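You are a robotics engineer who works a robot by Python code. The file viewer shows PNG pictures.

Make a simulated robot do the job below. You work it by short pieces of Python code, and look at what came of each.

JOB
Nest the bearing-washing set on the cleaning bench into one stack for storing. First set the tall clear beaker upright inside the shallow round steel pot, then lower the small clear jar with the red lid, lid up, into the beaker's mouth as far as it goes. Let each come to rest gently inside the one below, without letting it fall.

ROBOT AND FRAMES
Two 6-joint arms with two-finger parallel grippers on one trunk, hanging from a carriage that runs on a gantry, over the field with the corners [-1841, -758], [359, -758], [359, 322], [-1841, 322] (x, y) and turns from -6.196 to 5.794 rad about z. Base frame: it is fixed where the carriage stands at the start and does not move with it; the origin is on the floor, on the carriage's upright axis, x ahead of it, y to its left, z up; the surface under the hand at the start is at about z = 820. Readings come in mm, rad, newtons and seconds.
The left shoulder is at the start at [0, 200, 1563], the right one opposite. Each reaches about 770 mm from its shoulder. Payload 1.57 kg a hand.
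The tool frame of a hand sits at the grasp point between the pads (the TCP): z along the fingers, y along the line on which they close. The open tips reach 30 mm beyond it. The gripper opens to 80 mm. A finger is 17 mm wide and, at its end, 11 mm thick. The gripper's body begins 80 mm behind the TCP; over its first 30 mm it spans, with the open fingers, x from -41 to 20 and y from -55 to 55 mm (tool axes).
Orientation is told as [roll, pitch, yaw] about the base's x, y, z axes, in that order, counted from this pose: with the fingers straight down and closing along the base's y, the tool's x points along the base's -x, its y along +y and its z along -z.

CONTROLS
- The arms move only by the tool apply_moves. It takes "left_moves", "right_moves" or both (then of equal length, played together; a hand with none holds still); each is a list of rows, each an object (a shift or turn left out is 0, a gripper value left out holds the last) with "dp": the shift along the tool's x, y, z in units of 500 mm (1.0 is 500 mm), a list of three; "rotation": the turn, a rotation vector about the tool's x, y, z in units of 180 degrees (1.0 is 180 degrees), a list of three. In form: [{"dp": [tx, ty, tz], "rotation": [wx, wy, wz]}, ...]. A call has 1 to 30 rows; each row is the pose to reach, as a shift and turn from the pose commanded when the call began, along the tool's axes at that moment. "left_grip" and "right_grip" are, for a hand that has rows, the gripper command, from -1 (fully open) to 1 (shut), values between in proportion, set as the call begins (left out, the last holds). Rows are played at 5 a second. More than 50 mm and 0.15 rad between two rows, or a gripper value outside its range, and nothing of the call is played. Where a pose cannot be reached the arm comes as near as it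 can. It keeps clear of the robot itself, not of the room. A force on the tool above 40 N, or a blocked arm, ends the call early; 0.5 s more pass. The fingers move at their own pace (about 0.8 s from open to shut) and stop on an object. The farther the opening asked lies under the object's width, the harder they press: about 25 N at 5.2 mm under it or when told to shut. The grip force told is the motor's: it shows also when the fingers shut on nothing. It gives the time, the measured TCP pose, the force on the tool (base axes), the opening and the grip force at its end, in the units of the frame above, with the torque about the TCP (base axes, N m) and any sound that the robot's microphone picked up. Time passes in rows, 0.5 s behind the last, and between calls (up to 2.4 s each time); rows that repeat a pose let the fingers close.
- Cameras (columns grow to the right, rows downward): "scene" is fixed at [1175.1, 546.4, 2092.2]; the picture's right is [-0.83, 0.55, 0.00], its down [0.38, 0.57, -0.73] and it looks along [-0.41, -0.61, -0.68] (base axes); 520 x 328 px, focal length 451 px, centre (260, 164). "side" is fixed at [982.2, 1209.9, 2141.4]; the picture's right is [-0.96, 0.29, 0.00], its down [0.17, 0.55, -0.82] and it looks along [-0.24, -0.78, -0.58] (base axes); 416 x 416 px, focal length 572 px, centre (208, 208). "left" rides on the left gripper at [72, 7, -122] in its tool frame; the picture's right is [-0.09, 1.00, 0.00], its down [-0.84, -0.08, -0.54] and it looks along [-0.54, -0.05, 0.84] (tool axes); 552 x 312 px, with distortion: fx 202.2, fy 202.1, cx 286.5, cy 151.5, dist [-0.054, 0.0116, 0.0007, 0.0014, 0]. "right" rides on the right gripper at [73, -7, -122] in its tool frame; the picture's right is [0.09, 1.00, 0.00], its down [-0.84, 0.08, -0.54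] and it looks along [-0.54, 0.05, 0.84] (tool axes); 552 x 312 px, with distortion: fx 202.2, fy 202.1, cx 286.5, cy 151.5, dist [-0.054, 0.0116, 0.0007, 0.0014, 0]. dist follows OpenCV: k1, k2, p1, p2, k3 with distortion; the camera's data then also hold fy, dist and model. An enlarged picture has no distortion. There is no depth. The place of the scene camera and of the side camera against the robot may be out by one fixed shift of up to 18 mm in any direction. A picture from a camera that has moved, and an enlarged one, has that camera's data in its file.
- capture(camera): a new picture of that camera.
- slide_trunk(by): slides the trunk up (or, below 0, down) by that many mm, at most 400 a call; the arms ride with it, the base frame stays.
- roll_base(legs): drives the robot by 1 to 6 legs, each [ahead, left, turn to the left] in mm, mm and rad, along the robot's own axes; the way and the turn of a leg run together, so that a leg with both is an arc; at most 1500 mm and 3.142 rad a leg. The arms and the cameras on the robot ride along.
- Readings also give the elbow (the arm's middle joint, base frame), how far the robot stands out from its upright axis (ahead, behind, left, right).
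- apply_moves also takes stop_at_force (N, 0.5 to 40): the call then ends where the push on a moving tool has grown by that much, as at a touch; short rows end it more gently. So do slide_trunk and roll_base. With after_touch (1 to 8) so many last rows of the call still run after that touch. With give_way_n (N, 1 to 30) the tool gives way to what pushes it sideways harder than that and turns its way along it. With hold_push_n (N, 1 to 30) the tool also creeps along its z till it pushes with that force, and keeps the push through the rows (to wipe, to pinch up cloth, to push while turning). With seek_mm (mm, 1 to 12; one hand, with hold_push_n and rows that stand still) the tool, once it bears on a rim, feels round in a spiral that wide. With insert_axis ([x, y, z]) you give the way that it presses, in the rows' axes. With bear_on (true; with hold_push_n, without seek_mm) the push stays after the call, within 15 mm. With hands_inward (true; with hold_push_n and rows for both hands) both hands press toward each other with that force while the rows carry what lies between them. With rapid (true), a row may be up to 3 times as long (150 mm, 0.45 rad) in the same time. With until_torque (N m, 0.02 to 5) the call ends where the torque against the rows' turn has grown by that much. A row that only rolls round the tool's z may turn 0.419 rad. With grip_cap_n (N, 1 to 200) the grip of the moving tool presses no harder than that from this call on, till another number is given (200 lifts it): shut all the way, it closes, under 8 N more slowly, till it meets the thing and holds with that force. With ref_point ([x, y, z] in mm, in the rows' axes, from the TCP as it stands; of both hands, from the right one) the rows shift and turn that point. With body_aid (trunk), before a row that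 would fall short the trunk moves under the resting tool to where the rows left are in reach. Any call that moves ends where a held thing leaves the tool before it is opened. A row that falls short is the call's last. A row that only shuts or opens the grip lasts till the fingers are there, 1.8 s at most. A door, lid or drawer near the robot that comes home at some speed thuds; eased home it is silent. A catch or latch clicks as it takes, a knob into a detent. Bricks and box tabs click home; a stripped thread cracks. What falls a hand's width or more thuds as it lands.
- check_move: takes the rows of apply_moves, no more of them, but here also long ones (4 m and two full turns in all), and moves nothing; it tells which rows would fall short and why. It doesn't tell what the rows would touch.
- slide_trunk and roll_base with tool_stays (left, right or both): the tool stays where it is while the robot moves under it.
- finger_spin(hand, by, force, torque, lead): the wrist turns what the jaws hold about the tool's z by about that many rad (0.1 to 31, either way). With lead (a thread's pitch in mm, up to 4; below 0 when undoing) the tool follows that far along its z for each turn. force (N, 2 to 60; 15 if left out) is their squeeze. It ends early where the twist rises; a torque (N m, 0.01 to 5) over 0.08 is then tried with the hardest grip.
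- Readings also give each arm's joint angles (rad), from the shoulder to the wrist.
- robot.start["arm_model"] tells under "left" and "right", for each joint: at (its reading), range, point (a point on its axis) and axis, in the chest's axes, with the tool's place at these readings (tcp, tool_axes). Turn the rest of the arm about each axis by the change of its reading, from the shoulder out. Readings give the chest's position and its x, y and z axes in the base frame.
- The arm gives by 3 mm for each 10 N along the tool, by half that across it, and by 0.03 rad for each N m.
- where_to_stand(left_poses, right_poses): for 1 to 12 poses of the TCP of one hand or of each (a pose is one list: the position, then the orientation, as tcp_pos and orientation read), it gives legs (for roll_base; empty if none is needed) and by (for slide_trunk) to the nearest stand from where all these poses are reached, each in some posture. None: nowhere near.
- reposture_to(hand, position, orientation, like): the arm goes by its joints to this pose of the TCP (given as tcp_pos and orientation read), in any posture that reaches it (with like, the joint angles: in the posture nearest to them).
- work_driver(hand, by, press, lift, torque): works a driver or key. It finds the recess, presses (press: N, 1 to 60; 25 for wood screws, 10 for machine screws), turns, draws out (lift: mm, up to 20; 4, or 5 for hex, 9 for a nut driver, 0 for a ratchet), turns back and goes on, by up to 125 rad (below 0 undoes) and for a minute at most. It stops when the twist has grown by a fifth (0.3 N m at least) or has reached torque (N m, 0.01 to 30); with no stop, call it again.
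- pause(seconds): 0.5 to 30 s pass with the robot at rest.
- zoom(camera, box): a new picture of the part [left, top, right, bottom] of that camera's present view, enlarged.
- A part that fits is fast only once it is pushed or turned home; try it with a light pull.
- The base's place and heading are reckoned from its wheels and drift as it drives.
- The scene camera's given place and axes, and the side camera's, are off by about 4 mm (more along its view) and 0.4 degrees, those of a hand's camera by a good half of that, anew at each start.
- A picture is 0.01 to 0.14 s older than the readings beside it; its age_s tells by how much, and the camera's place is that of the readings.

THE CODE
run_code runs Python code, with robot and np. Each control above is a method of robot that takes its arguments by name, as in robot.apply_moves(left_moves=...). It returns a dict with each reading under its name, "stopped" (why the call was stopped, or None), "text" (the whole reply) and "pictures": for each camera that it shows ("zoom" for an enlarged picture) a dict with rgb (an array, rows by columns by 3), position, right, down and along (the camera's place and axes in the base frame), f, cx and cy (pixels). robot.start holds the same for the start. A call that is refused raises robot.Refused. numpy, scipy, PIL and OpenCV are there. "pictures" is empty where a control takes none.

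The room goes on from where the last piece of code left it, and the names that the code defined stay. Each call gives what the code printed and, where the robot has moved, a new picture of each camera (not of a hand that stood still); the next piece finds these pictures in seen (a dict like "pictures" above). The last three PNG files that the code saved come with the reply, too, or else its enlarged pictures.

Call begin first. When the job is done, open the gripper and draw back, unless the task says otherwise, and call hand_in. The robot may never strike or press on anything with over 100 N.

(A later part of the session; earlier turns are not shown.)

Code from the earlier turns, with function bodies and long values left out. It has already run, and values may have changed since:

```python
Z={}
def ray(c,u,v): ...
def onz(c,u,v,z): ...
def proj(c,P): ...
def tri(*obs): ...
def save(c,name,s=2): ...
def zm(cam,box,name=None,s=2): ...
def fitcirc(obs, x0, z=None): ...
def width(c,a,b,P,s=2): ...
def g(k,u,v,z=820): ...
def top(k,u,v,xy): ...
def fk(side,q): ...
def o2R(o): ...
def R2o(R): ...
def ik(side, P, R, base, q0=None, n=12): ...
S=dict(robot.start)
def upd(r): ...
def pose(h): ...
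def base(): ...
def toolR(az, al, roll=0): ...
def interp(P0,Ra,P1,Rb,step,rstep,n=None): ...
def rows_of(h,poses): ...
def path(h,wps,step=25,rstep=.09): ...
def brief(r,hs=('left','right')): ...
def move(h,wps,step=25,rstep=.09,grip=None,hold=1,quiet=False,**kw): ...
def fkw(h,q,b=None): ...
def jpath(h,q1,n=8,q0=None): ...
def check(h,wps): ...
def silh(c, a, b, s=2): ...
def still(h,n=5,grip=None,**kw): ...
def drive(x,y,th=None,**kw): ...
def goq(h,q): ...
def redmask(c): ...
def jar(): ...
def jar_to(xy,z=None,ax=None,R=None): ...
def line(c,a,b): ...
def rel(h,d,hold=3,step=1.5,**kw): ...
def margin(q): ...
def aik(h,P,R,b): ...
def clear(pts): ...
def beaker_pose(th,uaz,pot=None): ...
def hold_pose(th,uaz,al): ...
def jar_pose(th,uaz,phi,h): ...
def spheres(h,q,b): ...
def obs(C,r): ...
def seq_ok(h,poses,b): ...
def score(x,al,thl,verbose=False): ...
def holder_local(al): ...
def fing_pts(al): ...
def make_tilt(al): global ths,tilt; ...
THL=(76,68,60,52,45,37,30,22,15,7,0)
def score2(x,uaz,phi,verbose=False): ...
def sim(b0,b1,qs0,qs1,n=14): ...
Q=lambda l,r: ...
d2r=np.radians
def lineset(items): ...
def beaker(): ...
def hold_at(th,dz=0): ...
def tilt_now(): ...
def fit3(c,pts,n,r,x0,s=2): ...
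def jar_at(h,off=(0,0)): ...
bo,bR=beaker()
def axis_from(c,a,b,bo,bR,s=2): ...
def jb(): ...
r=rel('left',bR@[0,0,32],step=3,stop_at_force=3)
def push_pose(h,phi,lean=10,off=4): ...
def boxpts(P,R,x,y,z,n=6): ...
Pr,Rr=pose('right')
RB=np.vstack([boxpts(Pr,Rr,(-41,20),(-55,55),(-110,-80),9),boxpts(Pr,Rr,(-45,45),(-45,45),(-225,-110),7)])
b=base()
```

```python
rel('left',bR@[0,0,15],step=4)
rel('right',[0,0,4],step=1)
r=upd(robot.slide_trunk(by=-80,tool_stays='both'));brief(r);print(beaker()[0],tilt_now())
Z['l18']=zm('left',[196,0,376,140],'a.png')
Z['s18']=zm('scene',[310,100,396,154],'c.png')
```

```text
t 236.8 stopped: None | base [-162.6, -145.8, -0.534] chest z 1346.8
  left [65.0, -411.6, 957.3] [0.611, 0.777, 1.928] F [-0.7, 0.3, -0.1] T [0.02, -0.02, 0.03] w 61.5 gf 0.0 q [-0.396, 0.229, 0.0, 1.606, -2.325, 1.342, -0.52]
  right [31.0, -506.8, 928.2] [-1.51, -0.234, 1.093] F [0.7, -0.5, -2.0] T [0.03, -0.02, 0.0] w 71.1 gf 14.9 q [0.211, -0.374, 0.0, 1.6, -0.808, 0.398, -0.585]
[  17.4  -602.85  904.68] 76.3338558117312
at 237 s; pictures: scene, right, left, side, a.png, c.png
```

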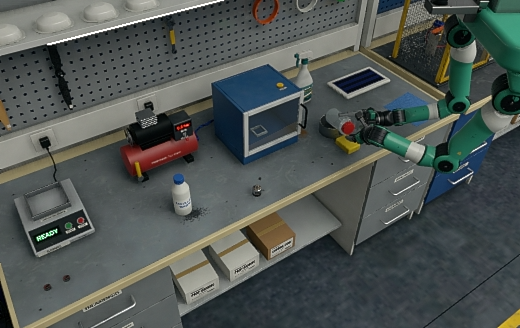

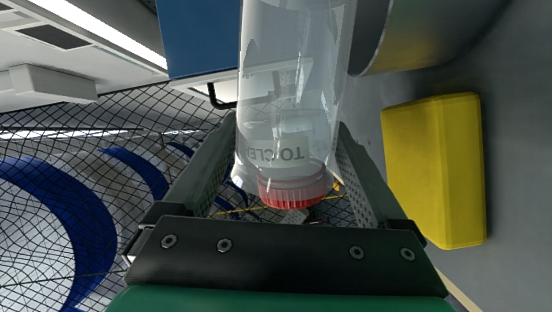

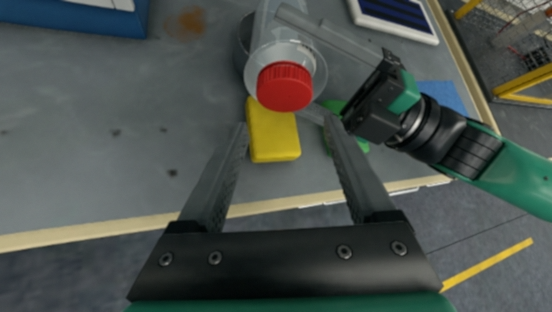

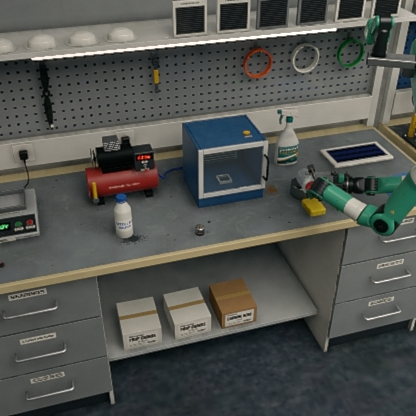

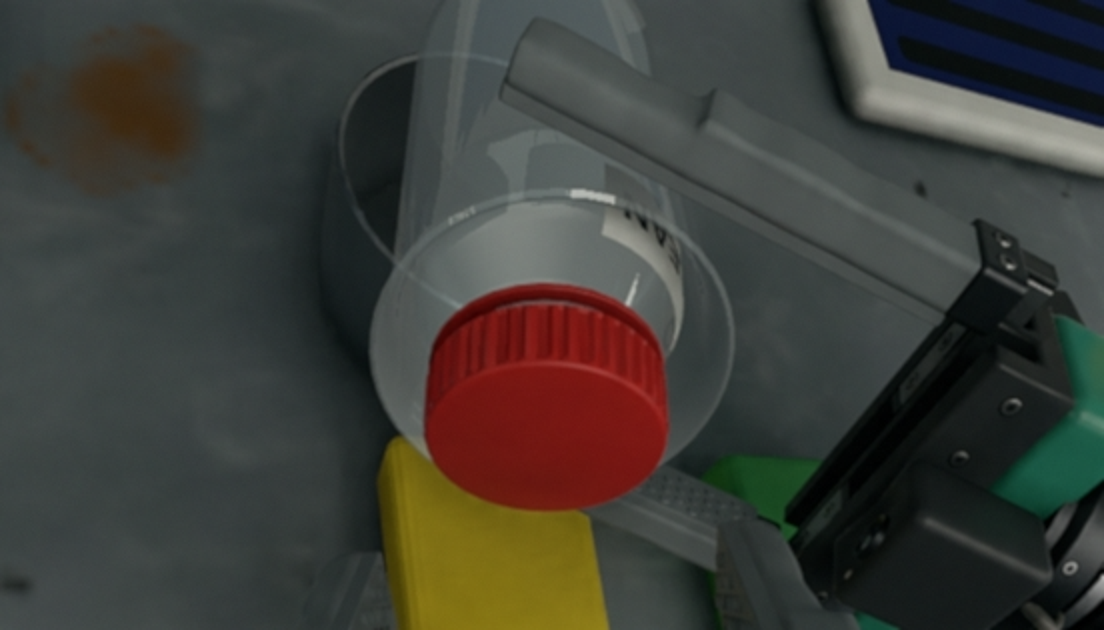

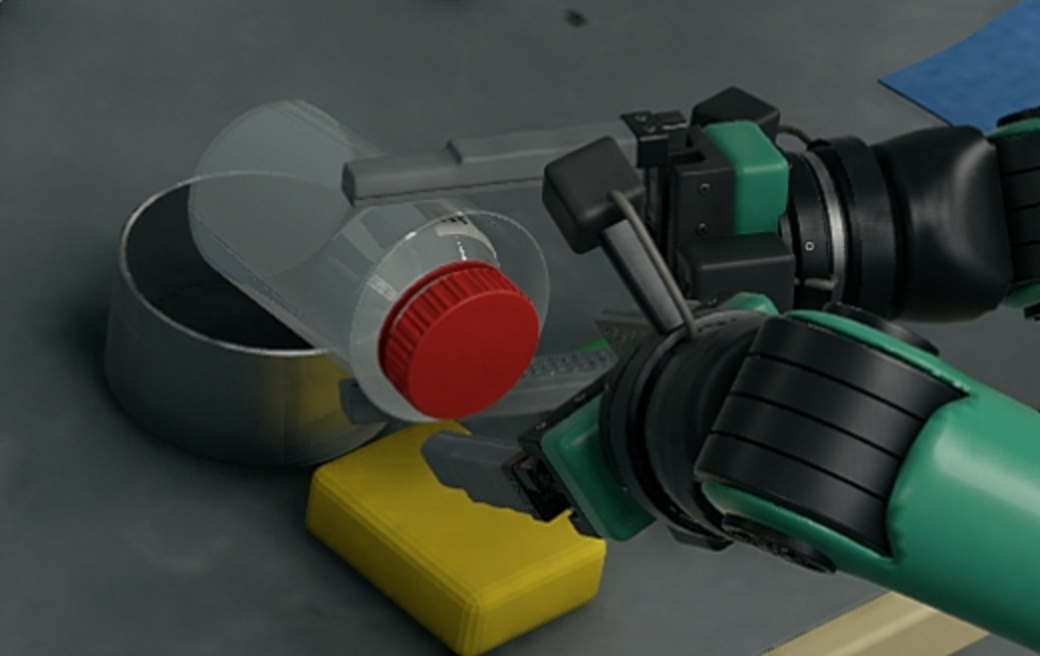

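```python
rel('right',[0,0,-3],step=1)
r=still('left',6,grip=1,grip_cap_n=10)
def pp(h):
    P,R=push_pose(h,60,12,3);return (P,R)
def tipb():
    bo,bR=beaker();P,R=pose('left');print('tip in beaker frame',bR.T@(P+30*R[:,2]-bo),'FL',S['left_ft_force'],'FR',S['right_ft_force'])
if check('left',[pp(165),pp(58)]):
    r=move('left',[pp(165)],step=5,rstep=.06,hold=3,stop_at_force=3);tipb()
    Z['l19']=zm('left',[196,40,376,180],'c.png')
    if not r['stopped']:
        r=move('left',[pp(116)],step=2,hold=3,stop_at_force=3);tipb()
    Z['l19']=zm('left',[196,40,376,180],'a.png')
    Z['r19']=zm('right',[146,0,426,230],'b.png')
```

```text
t 242.7 stopped: None | base [-162.6, -145.8, -0.534] chest z 1346.9
  left [65.5, -411.3, 956.0] [0.609, 0.776, 1.928] F [-0.1, 0.2, -0.2] T [-0.01, -0.01, 0.0] w 0.0 gf 9.1 q [-0.396, 0.23, 0.0, 1.6, -2.325, 1.34, -0.524]
  > left joints allow a turn about the tool's z of: [2.443, -3.491]
every row is in reach
t 245.7 stopped: None | base [-162.6, -145.8, -0.534] chest z 1346.9
  left [60.0, -418.4, 950.3] [1.194, 0.448, 2.574] F [0.0, 0.2, -0.6] T [-0.03, -0.01, -0.02] w 0.0 gf 9.2 q [-0.349, 0.175, 0.0, 1.408, -1.955, 1.119, -0.291]
  > left joints allow a turn about the tool's z of: [2.618, -3.142]
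tip in beaker frame [ -0.18   3.81 165.09] FL [0.0, 0.2, -0.6] FR [-0.4, 0.2, -0.1]
t 251.5 stopped: None | base [-162.6, -145.8, -0.534] chest z 1346.9
  left [52.4, -464.9, 936.9] [1.194, 0.438, 2.572] F [0.0, -0.1, 0.8] T [-0.04, -0.01, 0.01] w 0.0 gf 9.8 q [-0.452, 0.311, 0.0, 1.159, -1.911, 0.984, -0.363]
  > left joints allow a turn about the tool's z of: [2.618, -3.316]
tip in beaker frame [  1.69   1.72 116.25] FL [0.0, -0.1, 0.8] FR [0.7, -0.5, -0.6]
at 252 s; pictures: scene, right, left, side, c.png, a.png, b.png
```

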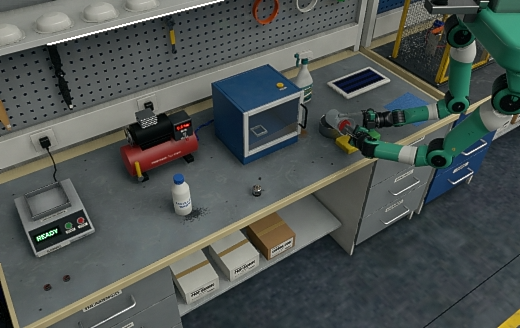

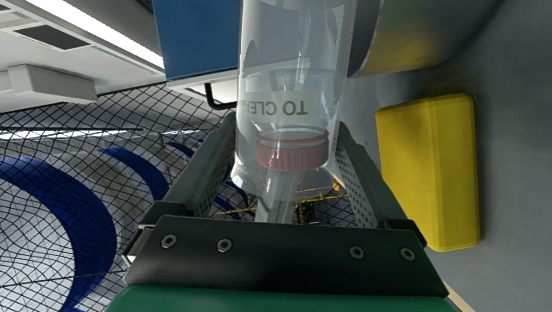

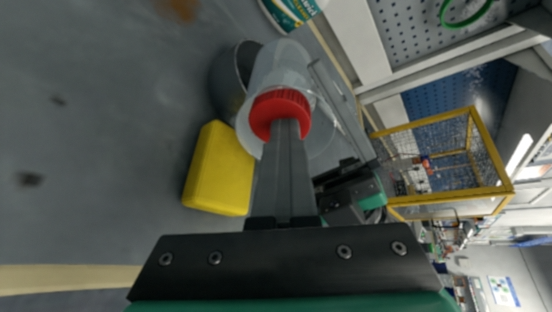

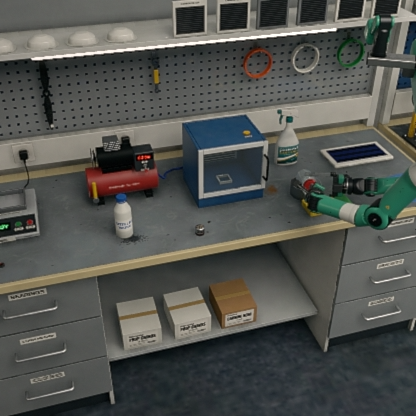

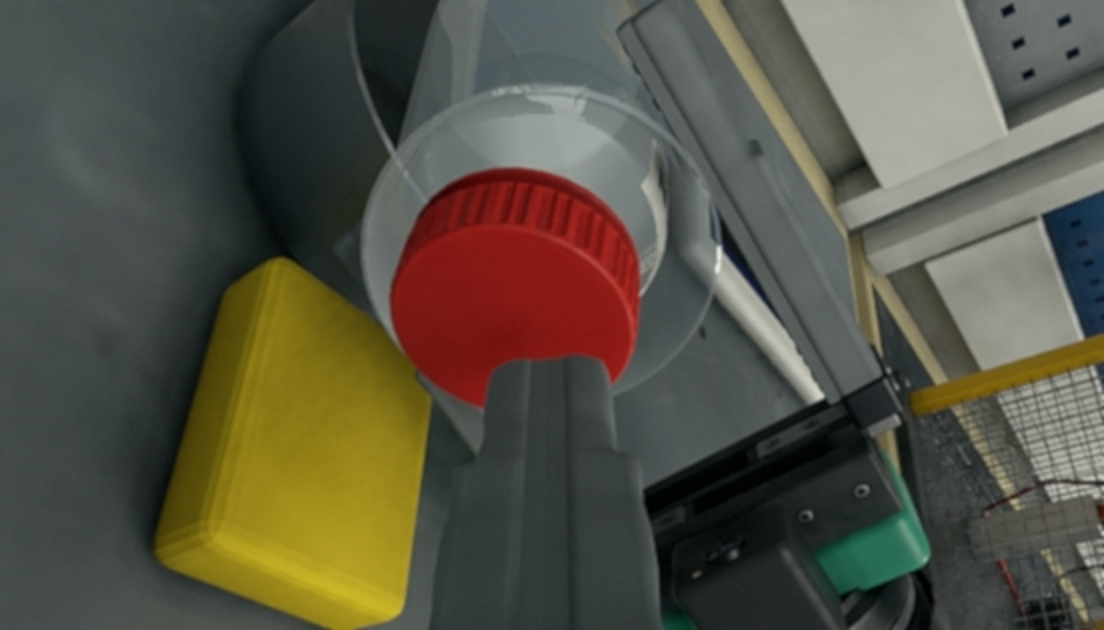

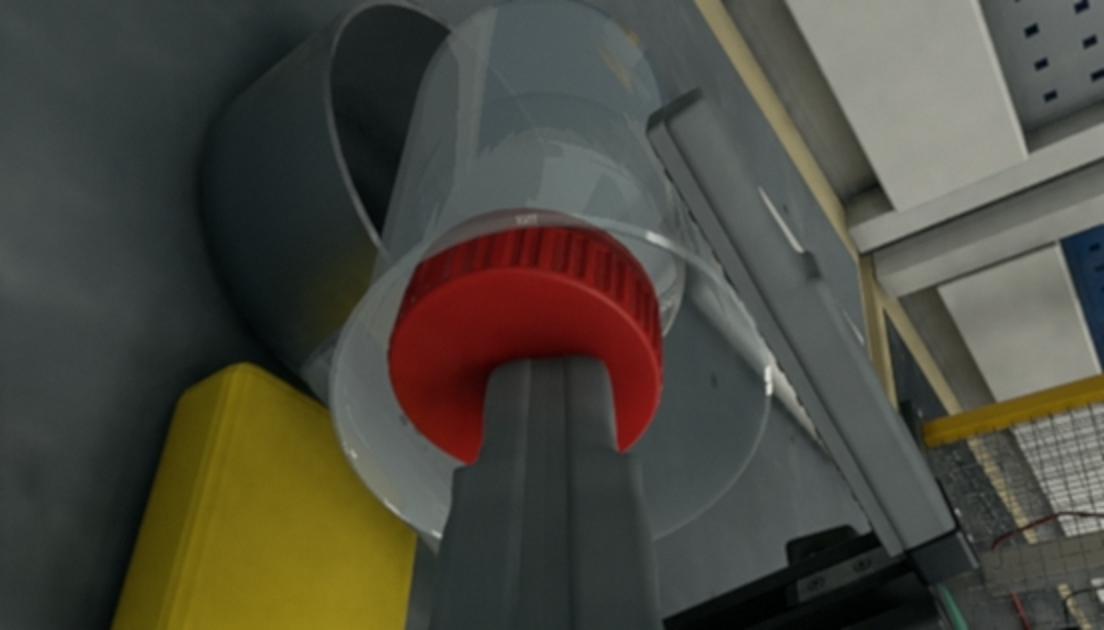

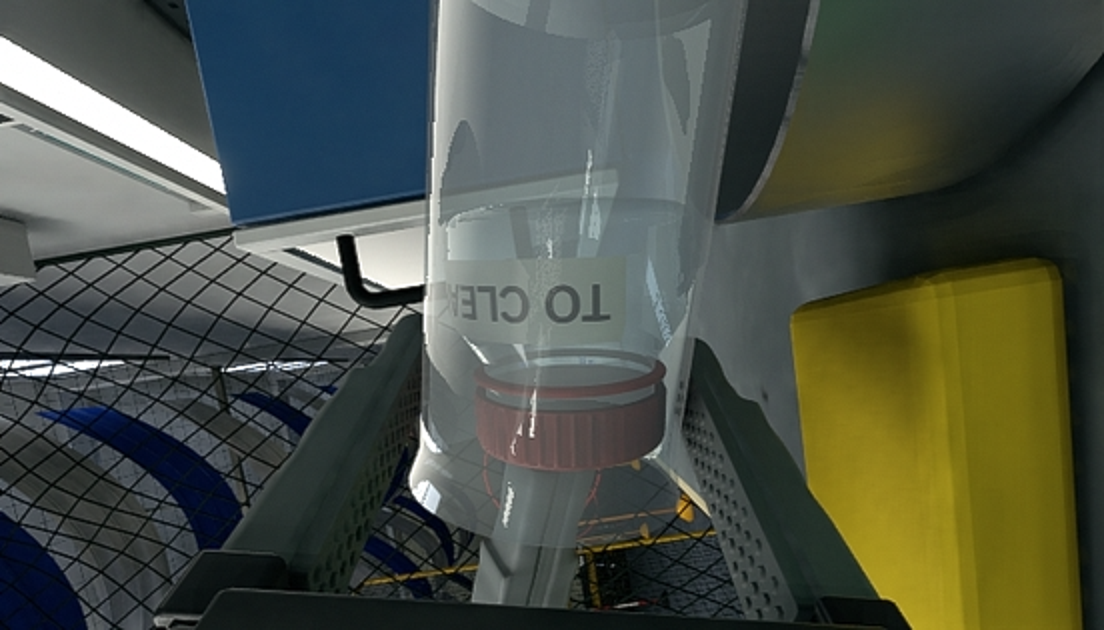

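```python
r=rel('left',beaker()[1]@[-1.5,-.5,-36],step=2,stop_at_force=2.5);tipb()
Z['r19']=zm('right',[146,0,426,230],'a.png')
if not r['stopped']:
    r=rel('left',beaker()[1]@[0,0,-22],step=1,stop_at_force=2.5);tipb()
r=upd(robot.pause(seconds=1));brief(r)
Z['r20']=zm('right',[146,0,426,230],'b.png')
Z['s20']=zm('scene',[300,95,386,149],'c.png')
```

```text
tip in beaker frame [ 1.14  2.43 79.72] FL [-0.6, -0.4, 0.1] FR [-0.4, -0.8, -1.4]
t 259.6 stopped: stopped in row 15 (left hand): the force on the tool changed by as much as was asked; the commanded pose now lies on the row's line, as far along as the tool got | base [-162.6, -145.8, -0.534] chest z 1346.9
  left [41.7, -511.6, 927.4] [1.194, 0.438, 2.572] F [0.6, 0.9, 0.2] T [-0.01, 0.0, 0.02] w 0.0 gf 9.0 q [-0.538, 0.487, 0.0, 0.819, -1.794, 0.857, -0.531]
  > left joints allow a turn about the tool's z of: [2.443, -3.491]
  > stopped in row 15 (left hand): the force on the tool changed by as much as was asked; the commanded pose now lies on the row's line, as far along as the tool got
tip in beaker frame [-1.23  1.54 69.13] FL [0.6, 0.9, 0.2] FR [0.3, -0.3, -0.6]
t 260.6 stopped: None | base [-162.6, -145.8, -0.534] chest z 1346.9
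  left [41.8, -511.7, 927.5] [1.194, 0.438, 2.572] F [-0.4, 0.7, 0.5] T [-0.05, -0.01, 0.02] w 0.0 gf 9.5 q [-0.538, 0.487, 0.0, 0.819, -1.794, 0.857, -0.529]
  right [31.7, -507.2, 923.3] [-1.51, -0.234, 1.093] F [0.5, -1.1, 0.3] T [0.07, 0.04, 0.01] w 71.1 gf 15.2 q [0.211, -0.363, 0.0, 1.569, -0.775, 0.414, -0.621]
at 261 s; pictures: scene, left, side, a.png, b.png, c.png
```

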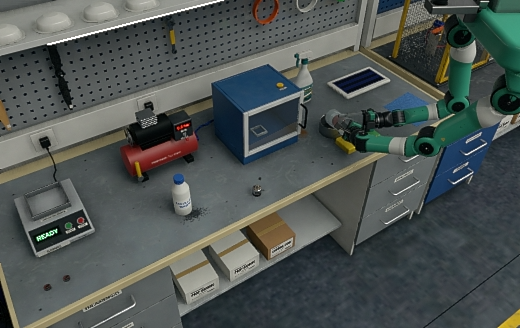

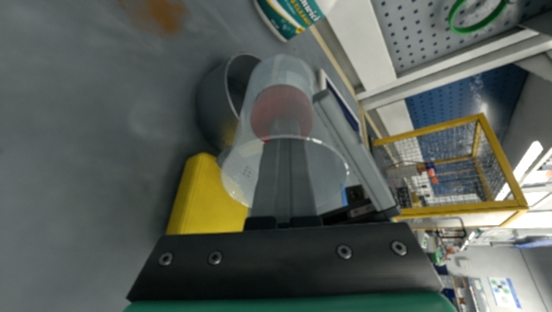

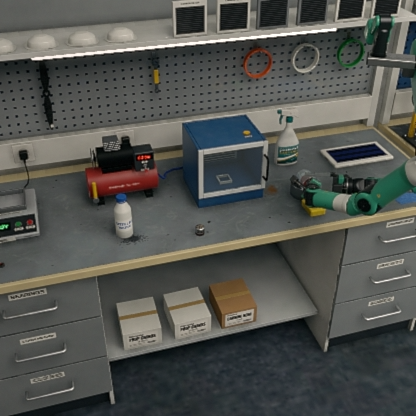

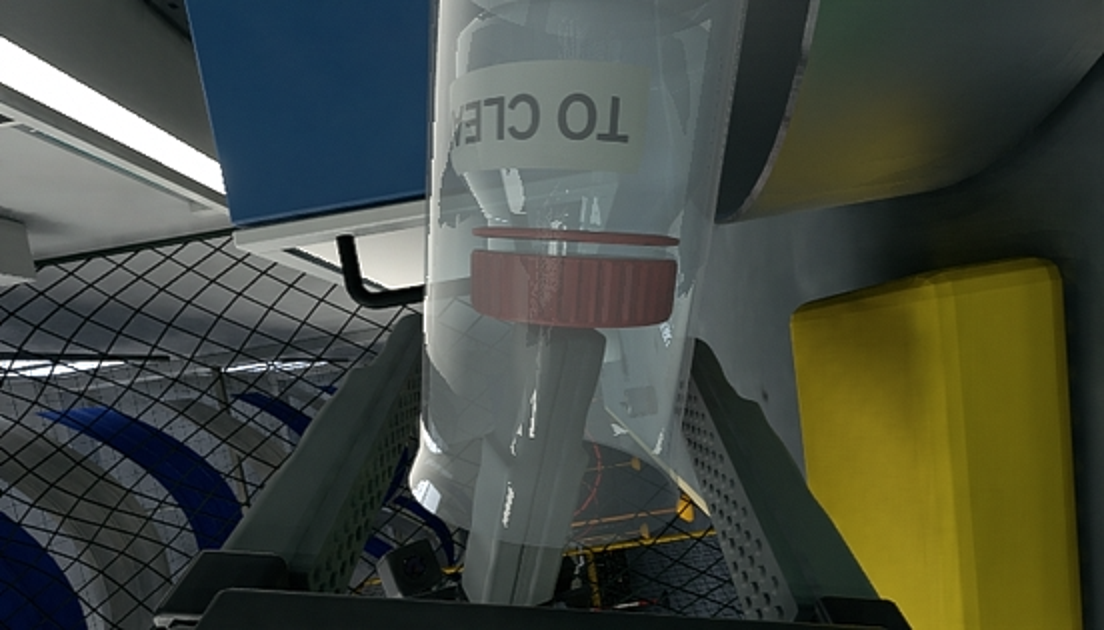

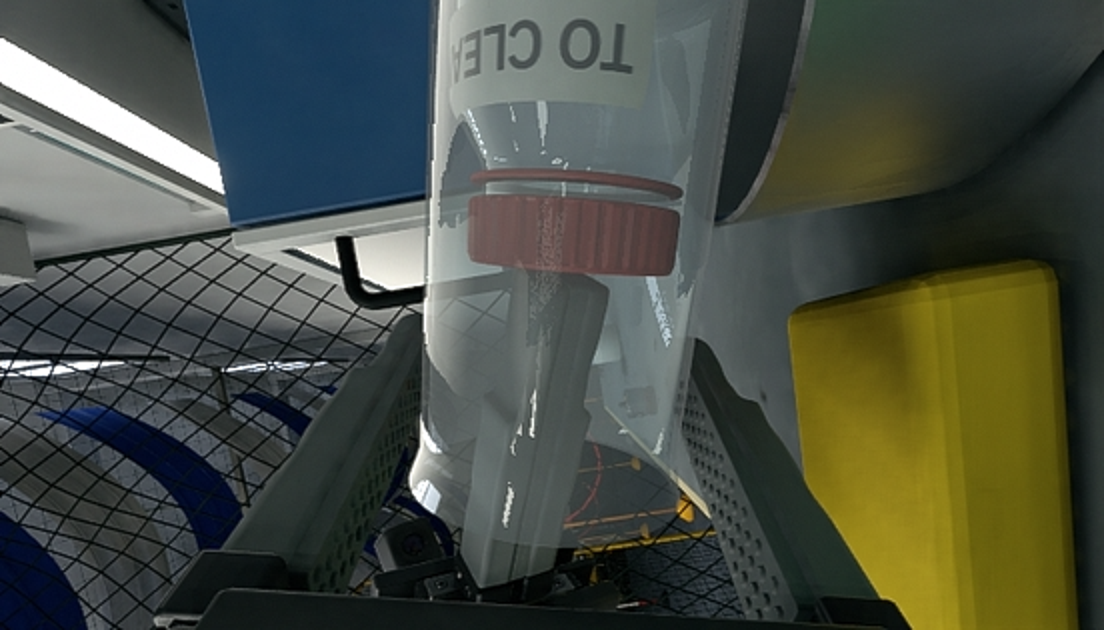

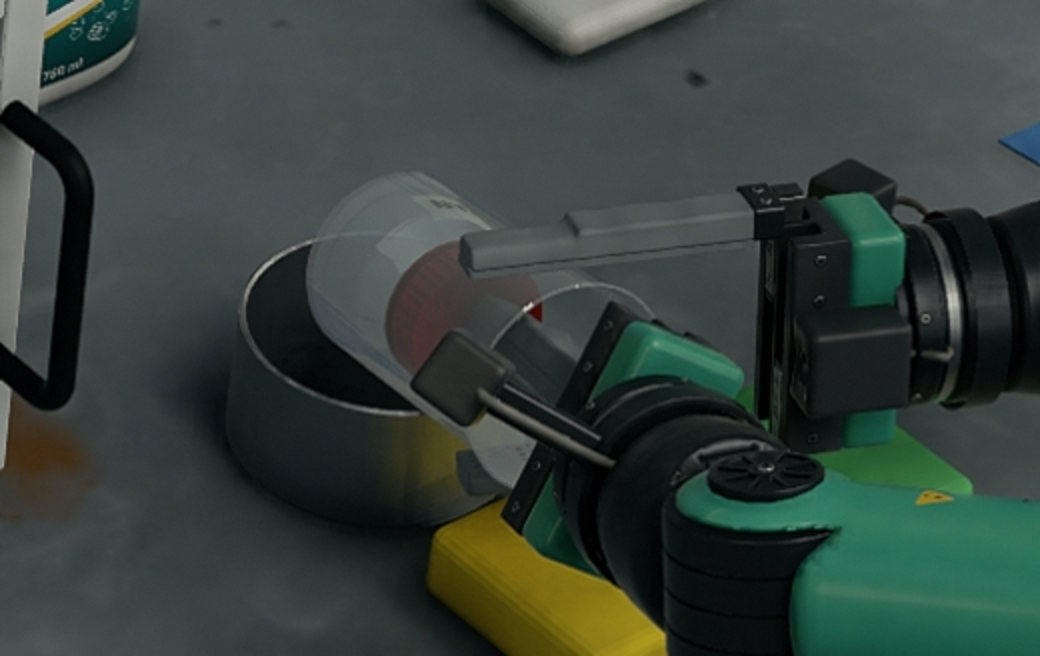

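```python
bo,bR=beaker()
r=rel('left',bR@[0,0,90],step=4,stop_at_force=3);tipb()
P,R=pose('left');w=[(P+bR@[0,0,60]+[15,0,25],None)]
if check('left',w): r=move('left',w,step=10,hold=2)
Z['l21']=zm('left',[196,0,376,140],'a.png')
Z['r21']=zm('right',[146,0,426,230],'b.png')
Z['s21']=zm('scene',[300,95,386,149],'c.png')
```

```text
tip in beaker frame [ -0.57   0.18 159.85] FL [-0.2, -0.2, 0.7] FR [-0.7, -0.9, -1.0]
every row is in reach
t 268.3 stopped: None | base [-162.6, -145.8, -0.534] chest z 1346.9
  left [88.8, -369.4, 986.7] [1.194, 0.438, 2.572] F [0.6, 0.0, 0.1] T [0.02, -0.02, 0.02] w 0.0 gf 9.4 q [-0.173, 0.115, 0.0, 1.648, -1.972, 1.351, -0.178]
  > left joints allow a turn about the tool's z of: [2.793, -3.142]
at 268 s; pictures: scene, left, side, a.png, b.png, c.png
```

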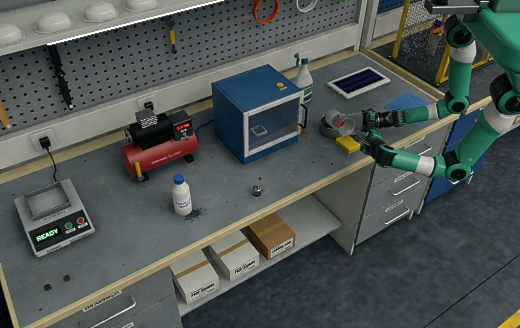

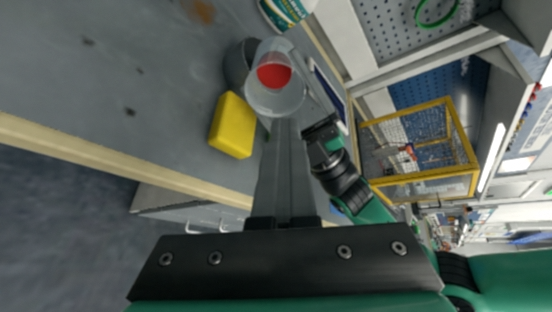

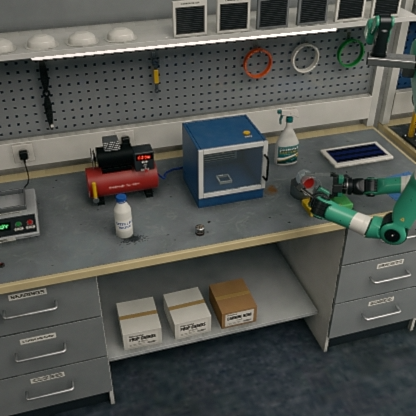

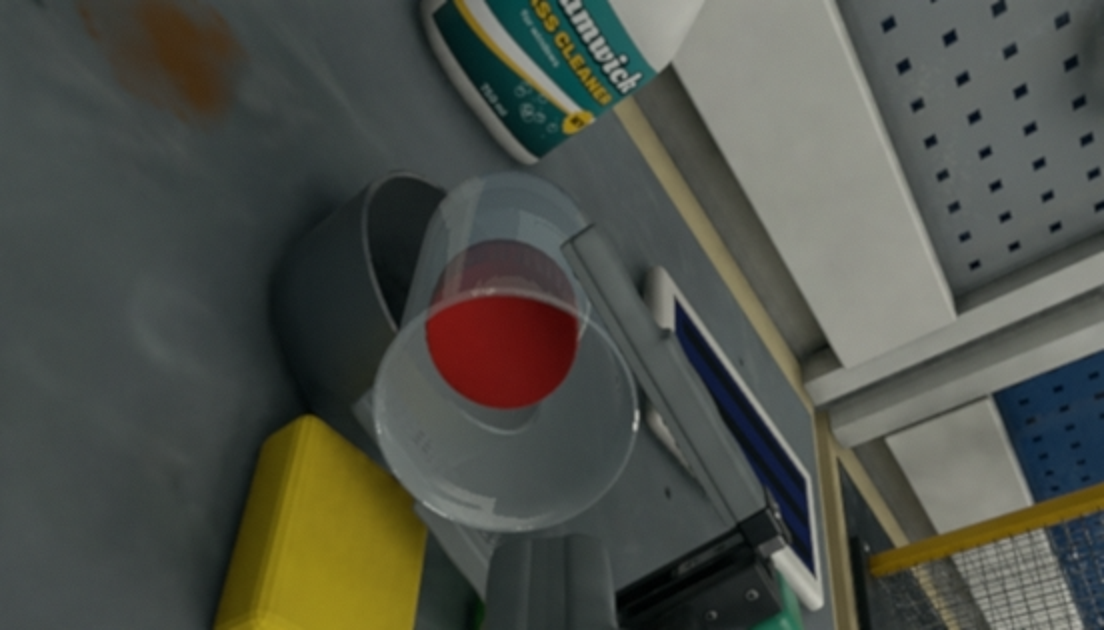

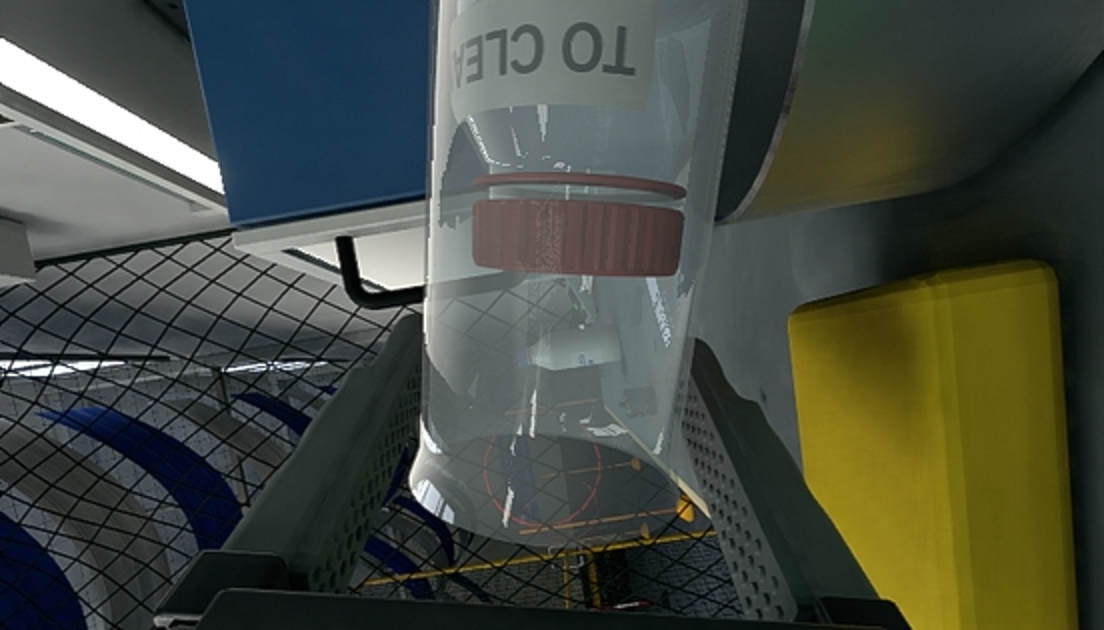

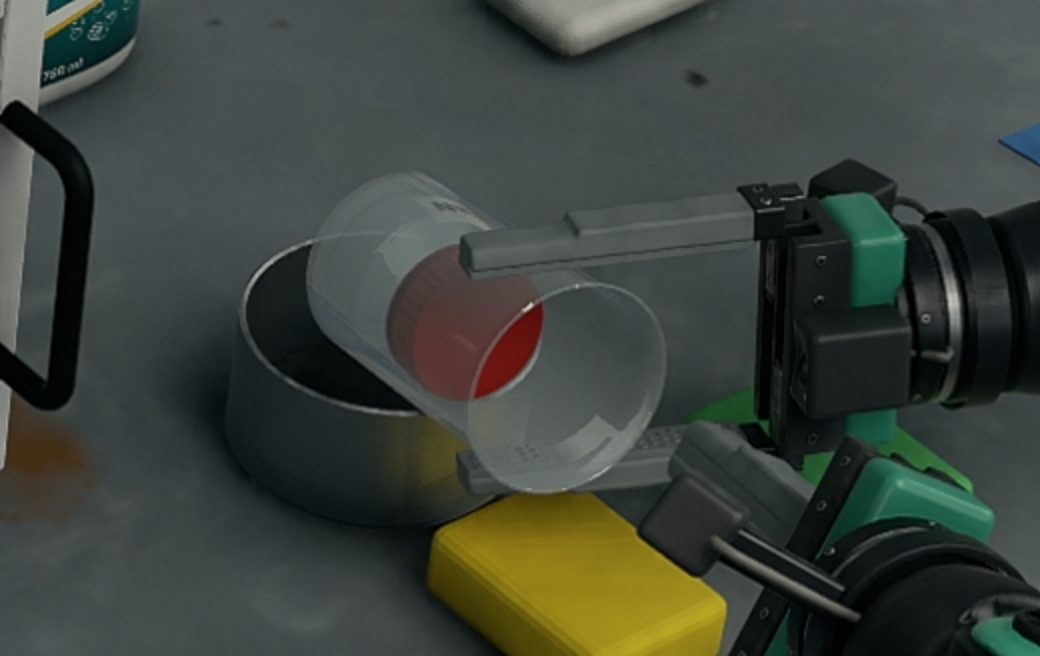

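```python
w=[hold_at(t,2) for t in (76,73,70,65,60,55,50,45,40,35)]
if check('right',w+[hold_at(t,1) for t in (25,15,5,0)]):
    r=move('right',w,step=3,rstep=.022,hold=3,stop_at_force=3.5);print(beaker()[0],tilt_now())
    Z['r22']=zm('right',[146,0,426,230],'b.png')
    Z['s22']=zm('scene',[300,95,386,149],'c.png')
```

```text
every row is in reach
t 277.1 stopped: None | base [-162.6, -145.8, -0.534] chest z 1346.9
  right [20.6, -558.2, 933.7] [-1.217, -0.916, 0.922] F [0.0, -0.2, -1.3] T [0.04, -0.01, -0.01] w 71.1 gf 14.8 q [0.579, -0.264, 0.0, 1.7, -1.74, 0.749, 0.981]
  > right joints allow a turn about the tool's z of: [1.92, -4.014]
[  15.12 -615.48  852.13] 35.01676465986695
at 277 s; pictures: scene, right, side, b.png, c.png
```

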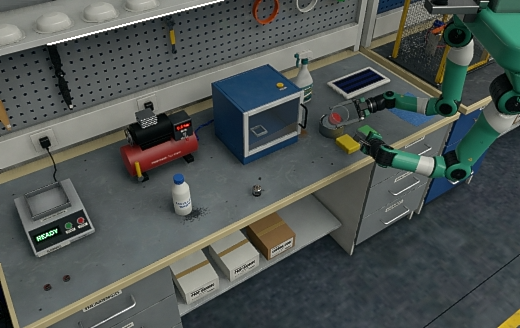

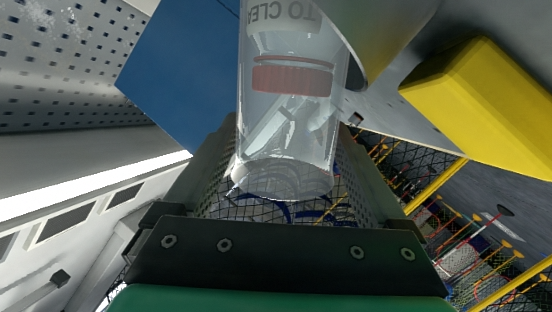

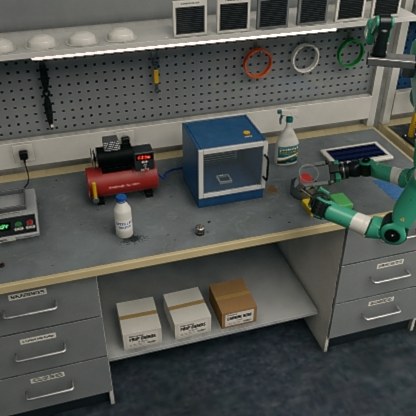

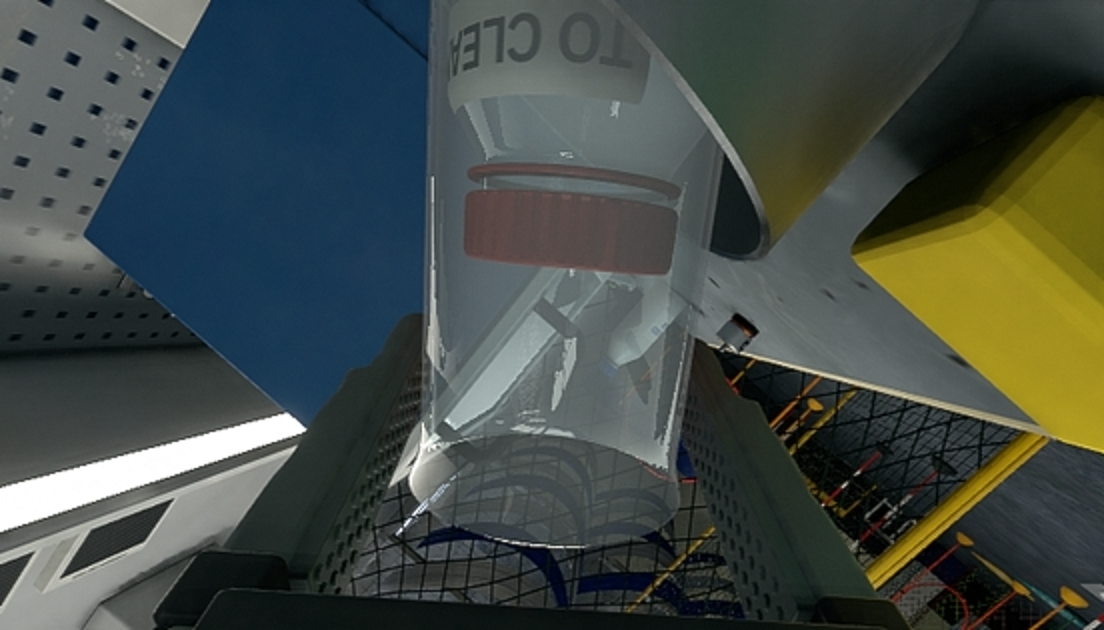

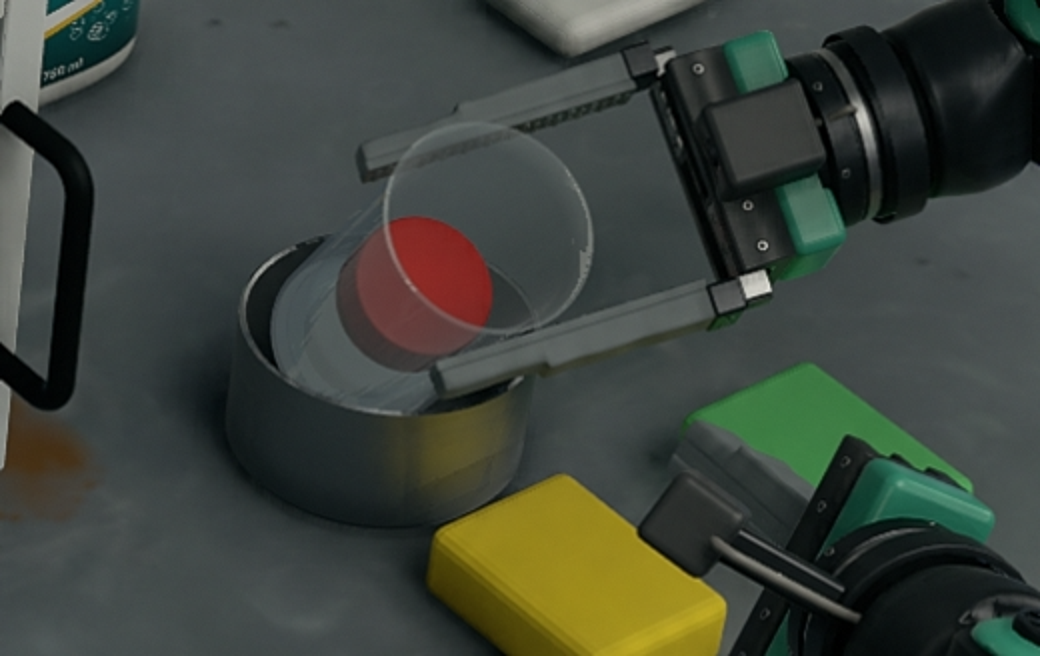

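```python
w=[hold_at(t,2) for t in (30,25,20,15,10,5,0)]
r=move('right',w,step=3,rstep=.025,hold=3,stop_at_force=3.5);print(beaker()[0],tilt_now())
if not r['stopped']:
    r=upd(robot.pause(seconds=1));brief(r,['right'])
    r=rel('right',[0,0,-13],step=.7,stop_at_force=2.2);print(beaker()[0],tilt_now())
    r=upd(robot.pause(seconds=1));brief(r,['right'])
Z['r23']=zm('right',[146,0,426,230],'b.png')
Z['s23']=zm('scene',[290,85,390,150],'c.png')
```

```text
t 284.1 stopped: None | base [-162.6, -145.8, -0.534] chest z 1346.9
  right [12.5, -598.3, 931.6] [0.02, -1.309, -0.226] F [0.3, -0.4, -1.2] T [-0.03, 0.0, 0.01] w 71.1 gf 14.6 q [0.773, -0.065, 0.0, 1.552, -1.822, 1.1, 1.616]
  > right joints allow a turn about the tool's z of: [1.396, -4.538]
[  18.98 -599.44  832.  ] 0.1315442546601088
t 285.1 stopped: None | base [-162.6, -145.8, -0.534] chest z 1346.9
  right [12.6, -598.2, 931.3] [0.02, -1.309, -0.226] F [-0.4, 0.5, -0.7] T [-0.01, 0.04, -0.02] w 71.1 gf 15.4 q [0.771, -0.065, 0.0, 1.55, -1.822, 1.1, 1.614]
t 288.3 stopped: stopped in row 14 (right hand): the force on the tool changed by as much as was asked; the commanded pose now lies on the row's line, as far along as the tool got | base [-162.6, -145.8, -0.534] chest z 1346.9
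  right [9.8, -598.0, 924.5] [0.02, -1.309, -0.226] F [0.7, 0.2, 0.7] T [-0.04, 0.02, 0.01] w 71.1 gf 14.9 q [0.778, -0.058, 0.0, 1.51, -1.805, 1.096, 1.576]
  > right joints allow a turn about the tool's z of: [1.396, -4.538]
  > stopped in row 14 (right hand): the force on the tool changed by as much as was asked; the commanded pose now lies on the row's line, as far along as the tool got
[  16.28 -599.14  824.9 ] 0.1315442546601088
t 289.3 stopped: None | base [-162.6, -145.8, -0.534] chest z 1346.9
  right [10.9, -598.3, 923.6] [0.014, -1.309, -0.219] F [0.1, -0.8, 0.2] T [-0.08, 0.03, 0.01] w 71.1 gf 14.2 q [0.775, -0.061, 0.0, 1.513, -1.805, 1.093, 1.576]
at 289 s; pictures: scene, right, side, b.png, c.png
```

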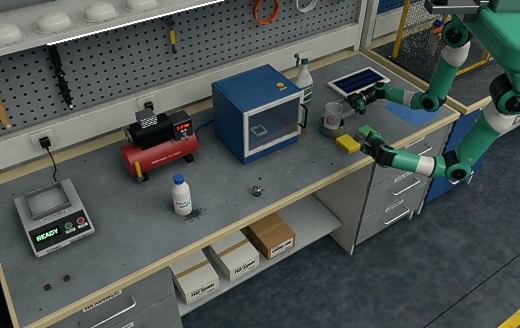

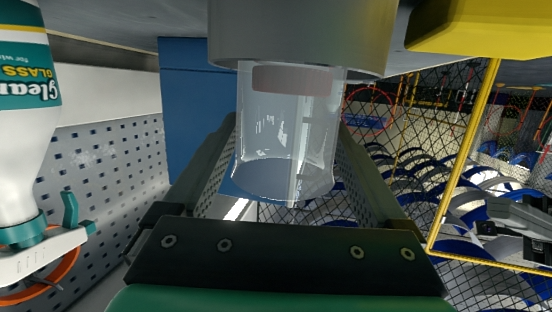

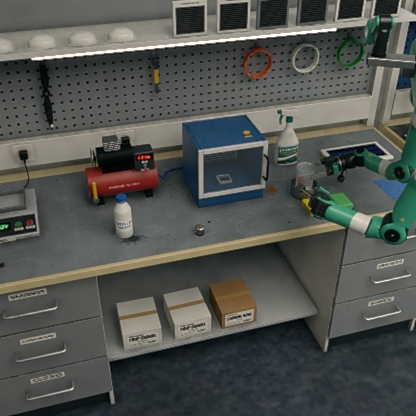

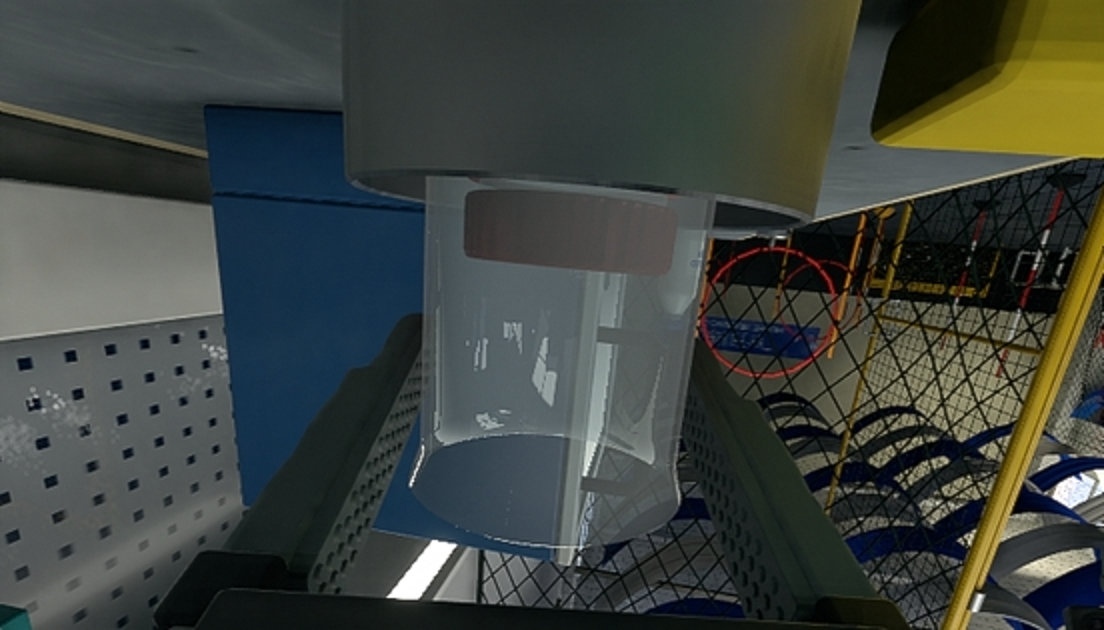

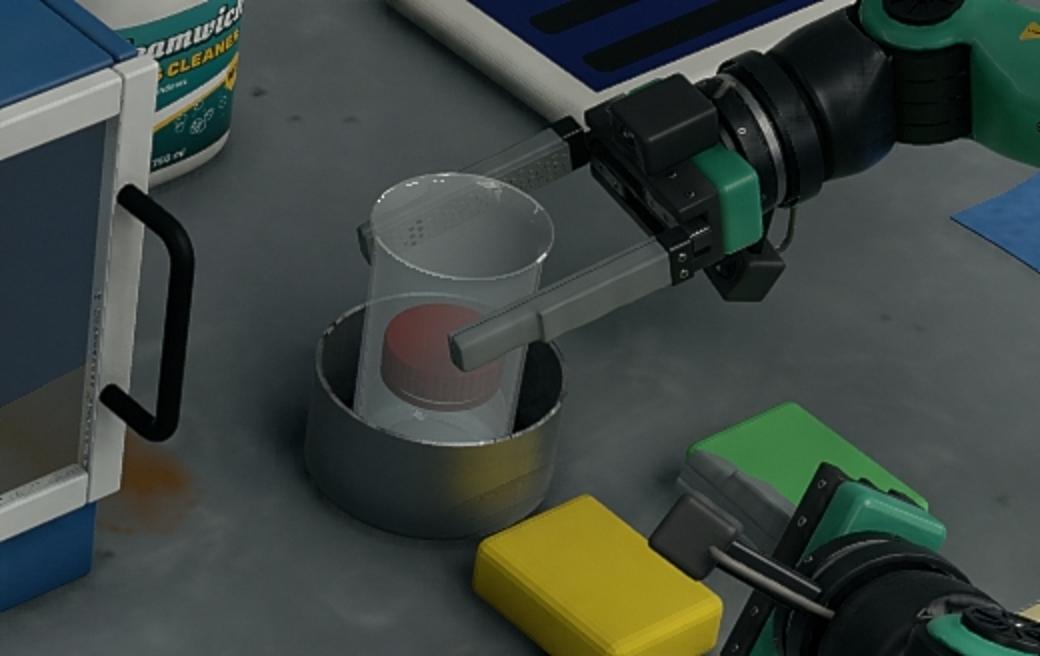

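```python
r=still('right',7,grip=-1)
P,R=pose('right');w=[(P-R[:,2]*95,None)]
if S['right_width']>78 and check('right',w):
    r=move('right',w,step=5,hold=3,stop_at_force=3)
r=upd(robot.pause(seconds=2));brief(r)
Z['r24']=zm('right',[166,0,406,160],'a.png')
Z['s24']=zm('scene',[290,85,390,150],'b.png')
Z['d24']=zm('side',[268,140,348,220],'c.png')
```

```text
t 291.1 stopped: None | base [-162.6, -145.8, -0.534] chest z 1346.9
  right [12.6, -599.5, 923.7] [0.014, -1.309, -0.22] F [0.2, 0.7, -0.1] T [0.0, 0.02, -0.05] w 80.0 gf 0.0 q [0.771, -0.058, 0.0, 1.51, -1.805, 1.091, 1.576]
  > right joints allow a turn about the tool's z of: [1.396, -4.538]
every row is in reach
t 295.7 stopped: None | base [-162.6, -145.8, -0.534] chest z 1346.9
  right [-78.1, -579.4, 947.6] [0.014, -1.309, -0.219] F [1.0, -0.3, 0.7] T [0.01, 0.01, 0.02] w 80.0 gf 0.1 q [1.157, -0.157, 0.0, 1.714, -1.833, 1.489, 1.583]
  > right joints allow a turn about the tool's z of: [1.396, -4.538]
t 297.7 stopped: None | base [-162.6, -145.8, -0.534] chest z 1346.9
  left [88.7, -369.5, 986.5] [1.194, 0.438, 2.572] F [0.3, -0.8, 0.3] T [0.01, 0.02, 0.0] w 0.0 gf 9.1 q [-0.175, 0.115, 0.0, 1.648, -1.972, 1.351, -0.18]
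  right [-78.0, -579.4, 947.6] [0.014, -1.309, -0.219] F [0.4, 0.8, -0.1] T [0.02, -0.03, 0.02] w 80.0 gf 0.1 q [1.157, -0.157, 0.0, 1.714, -1.833, 1.489, 1.583]
at 298 s; pictures: scene, right, side, a.png, b.png, c.png
```

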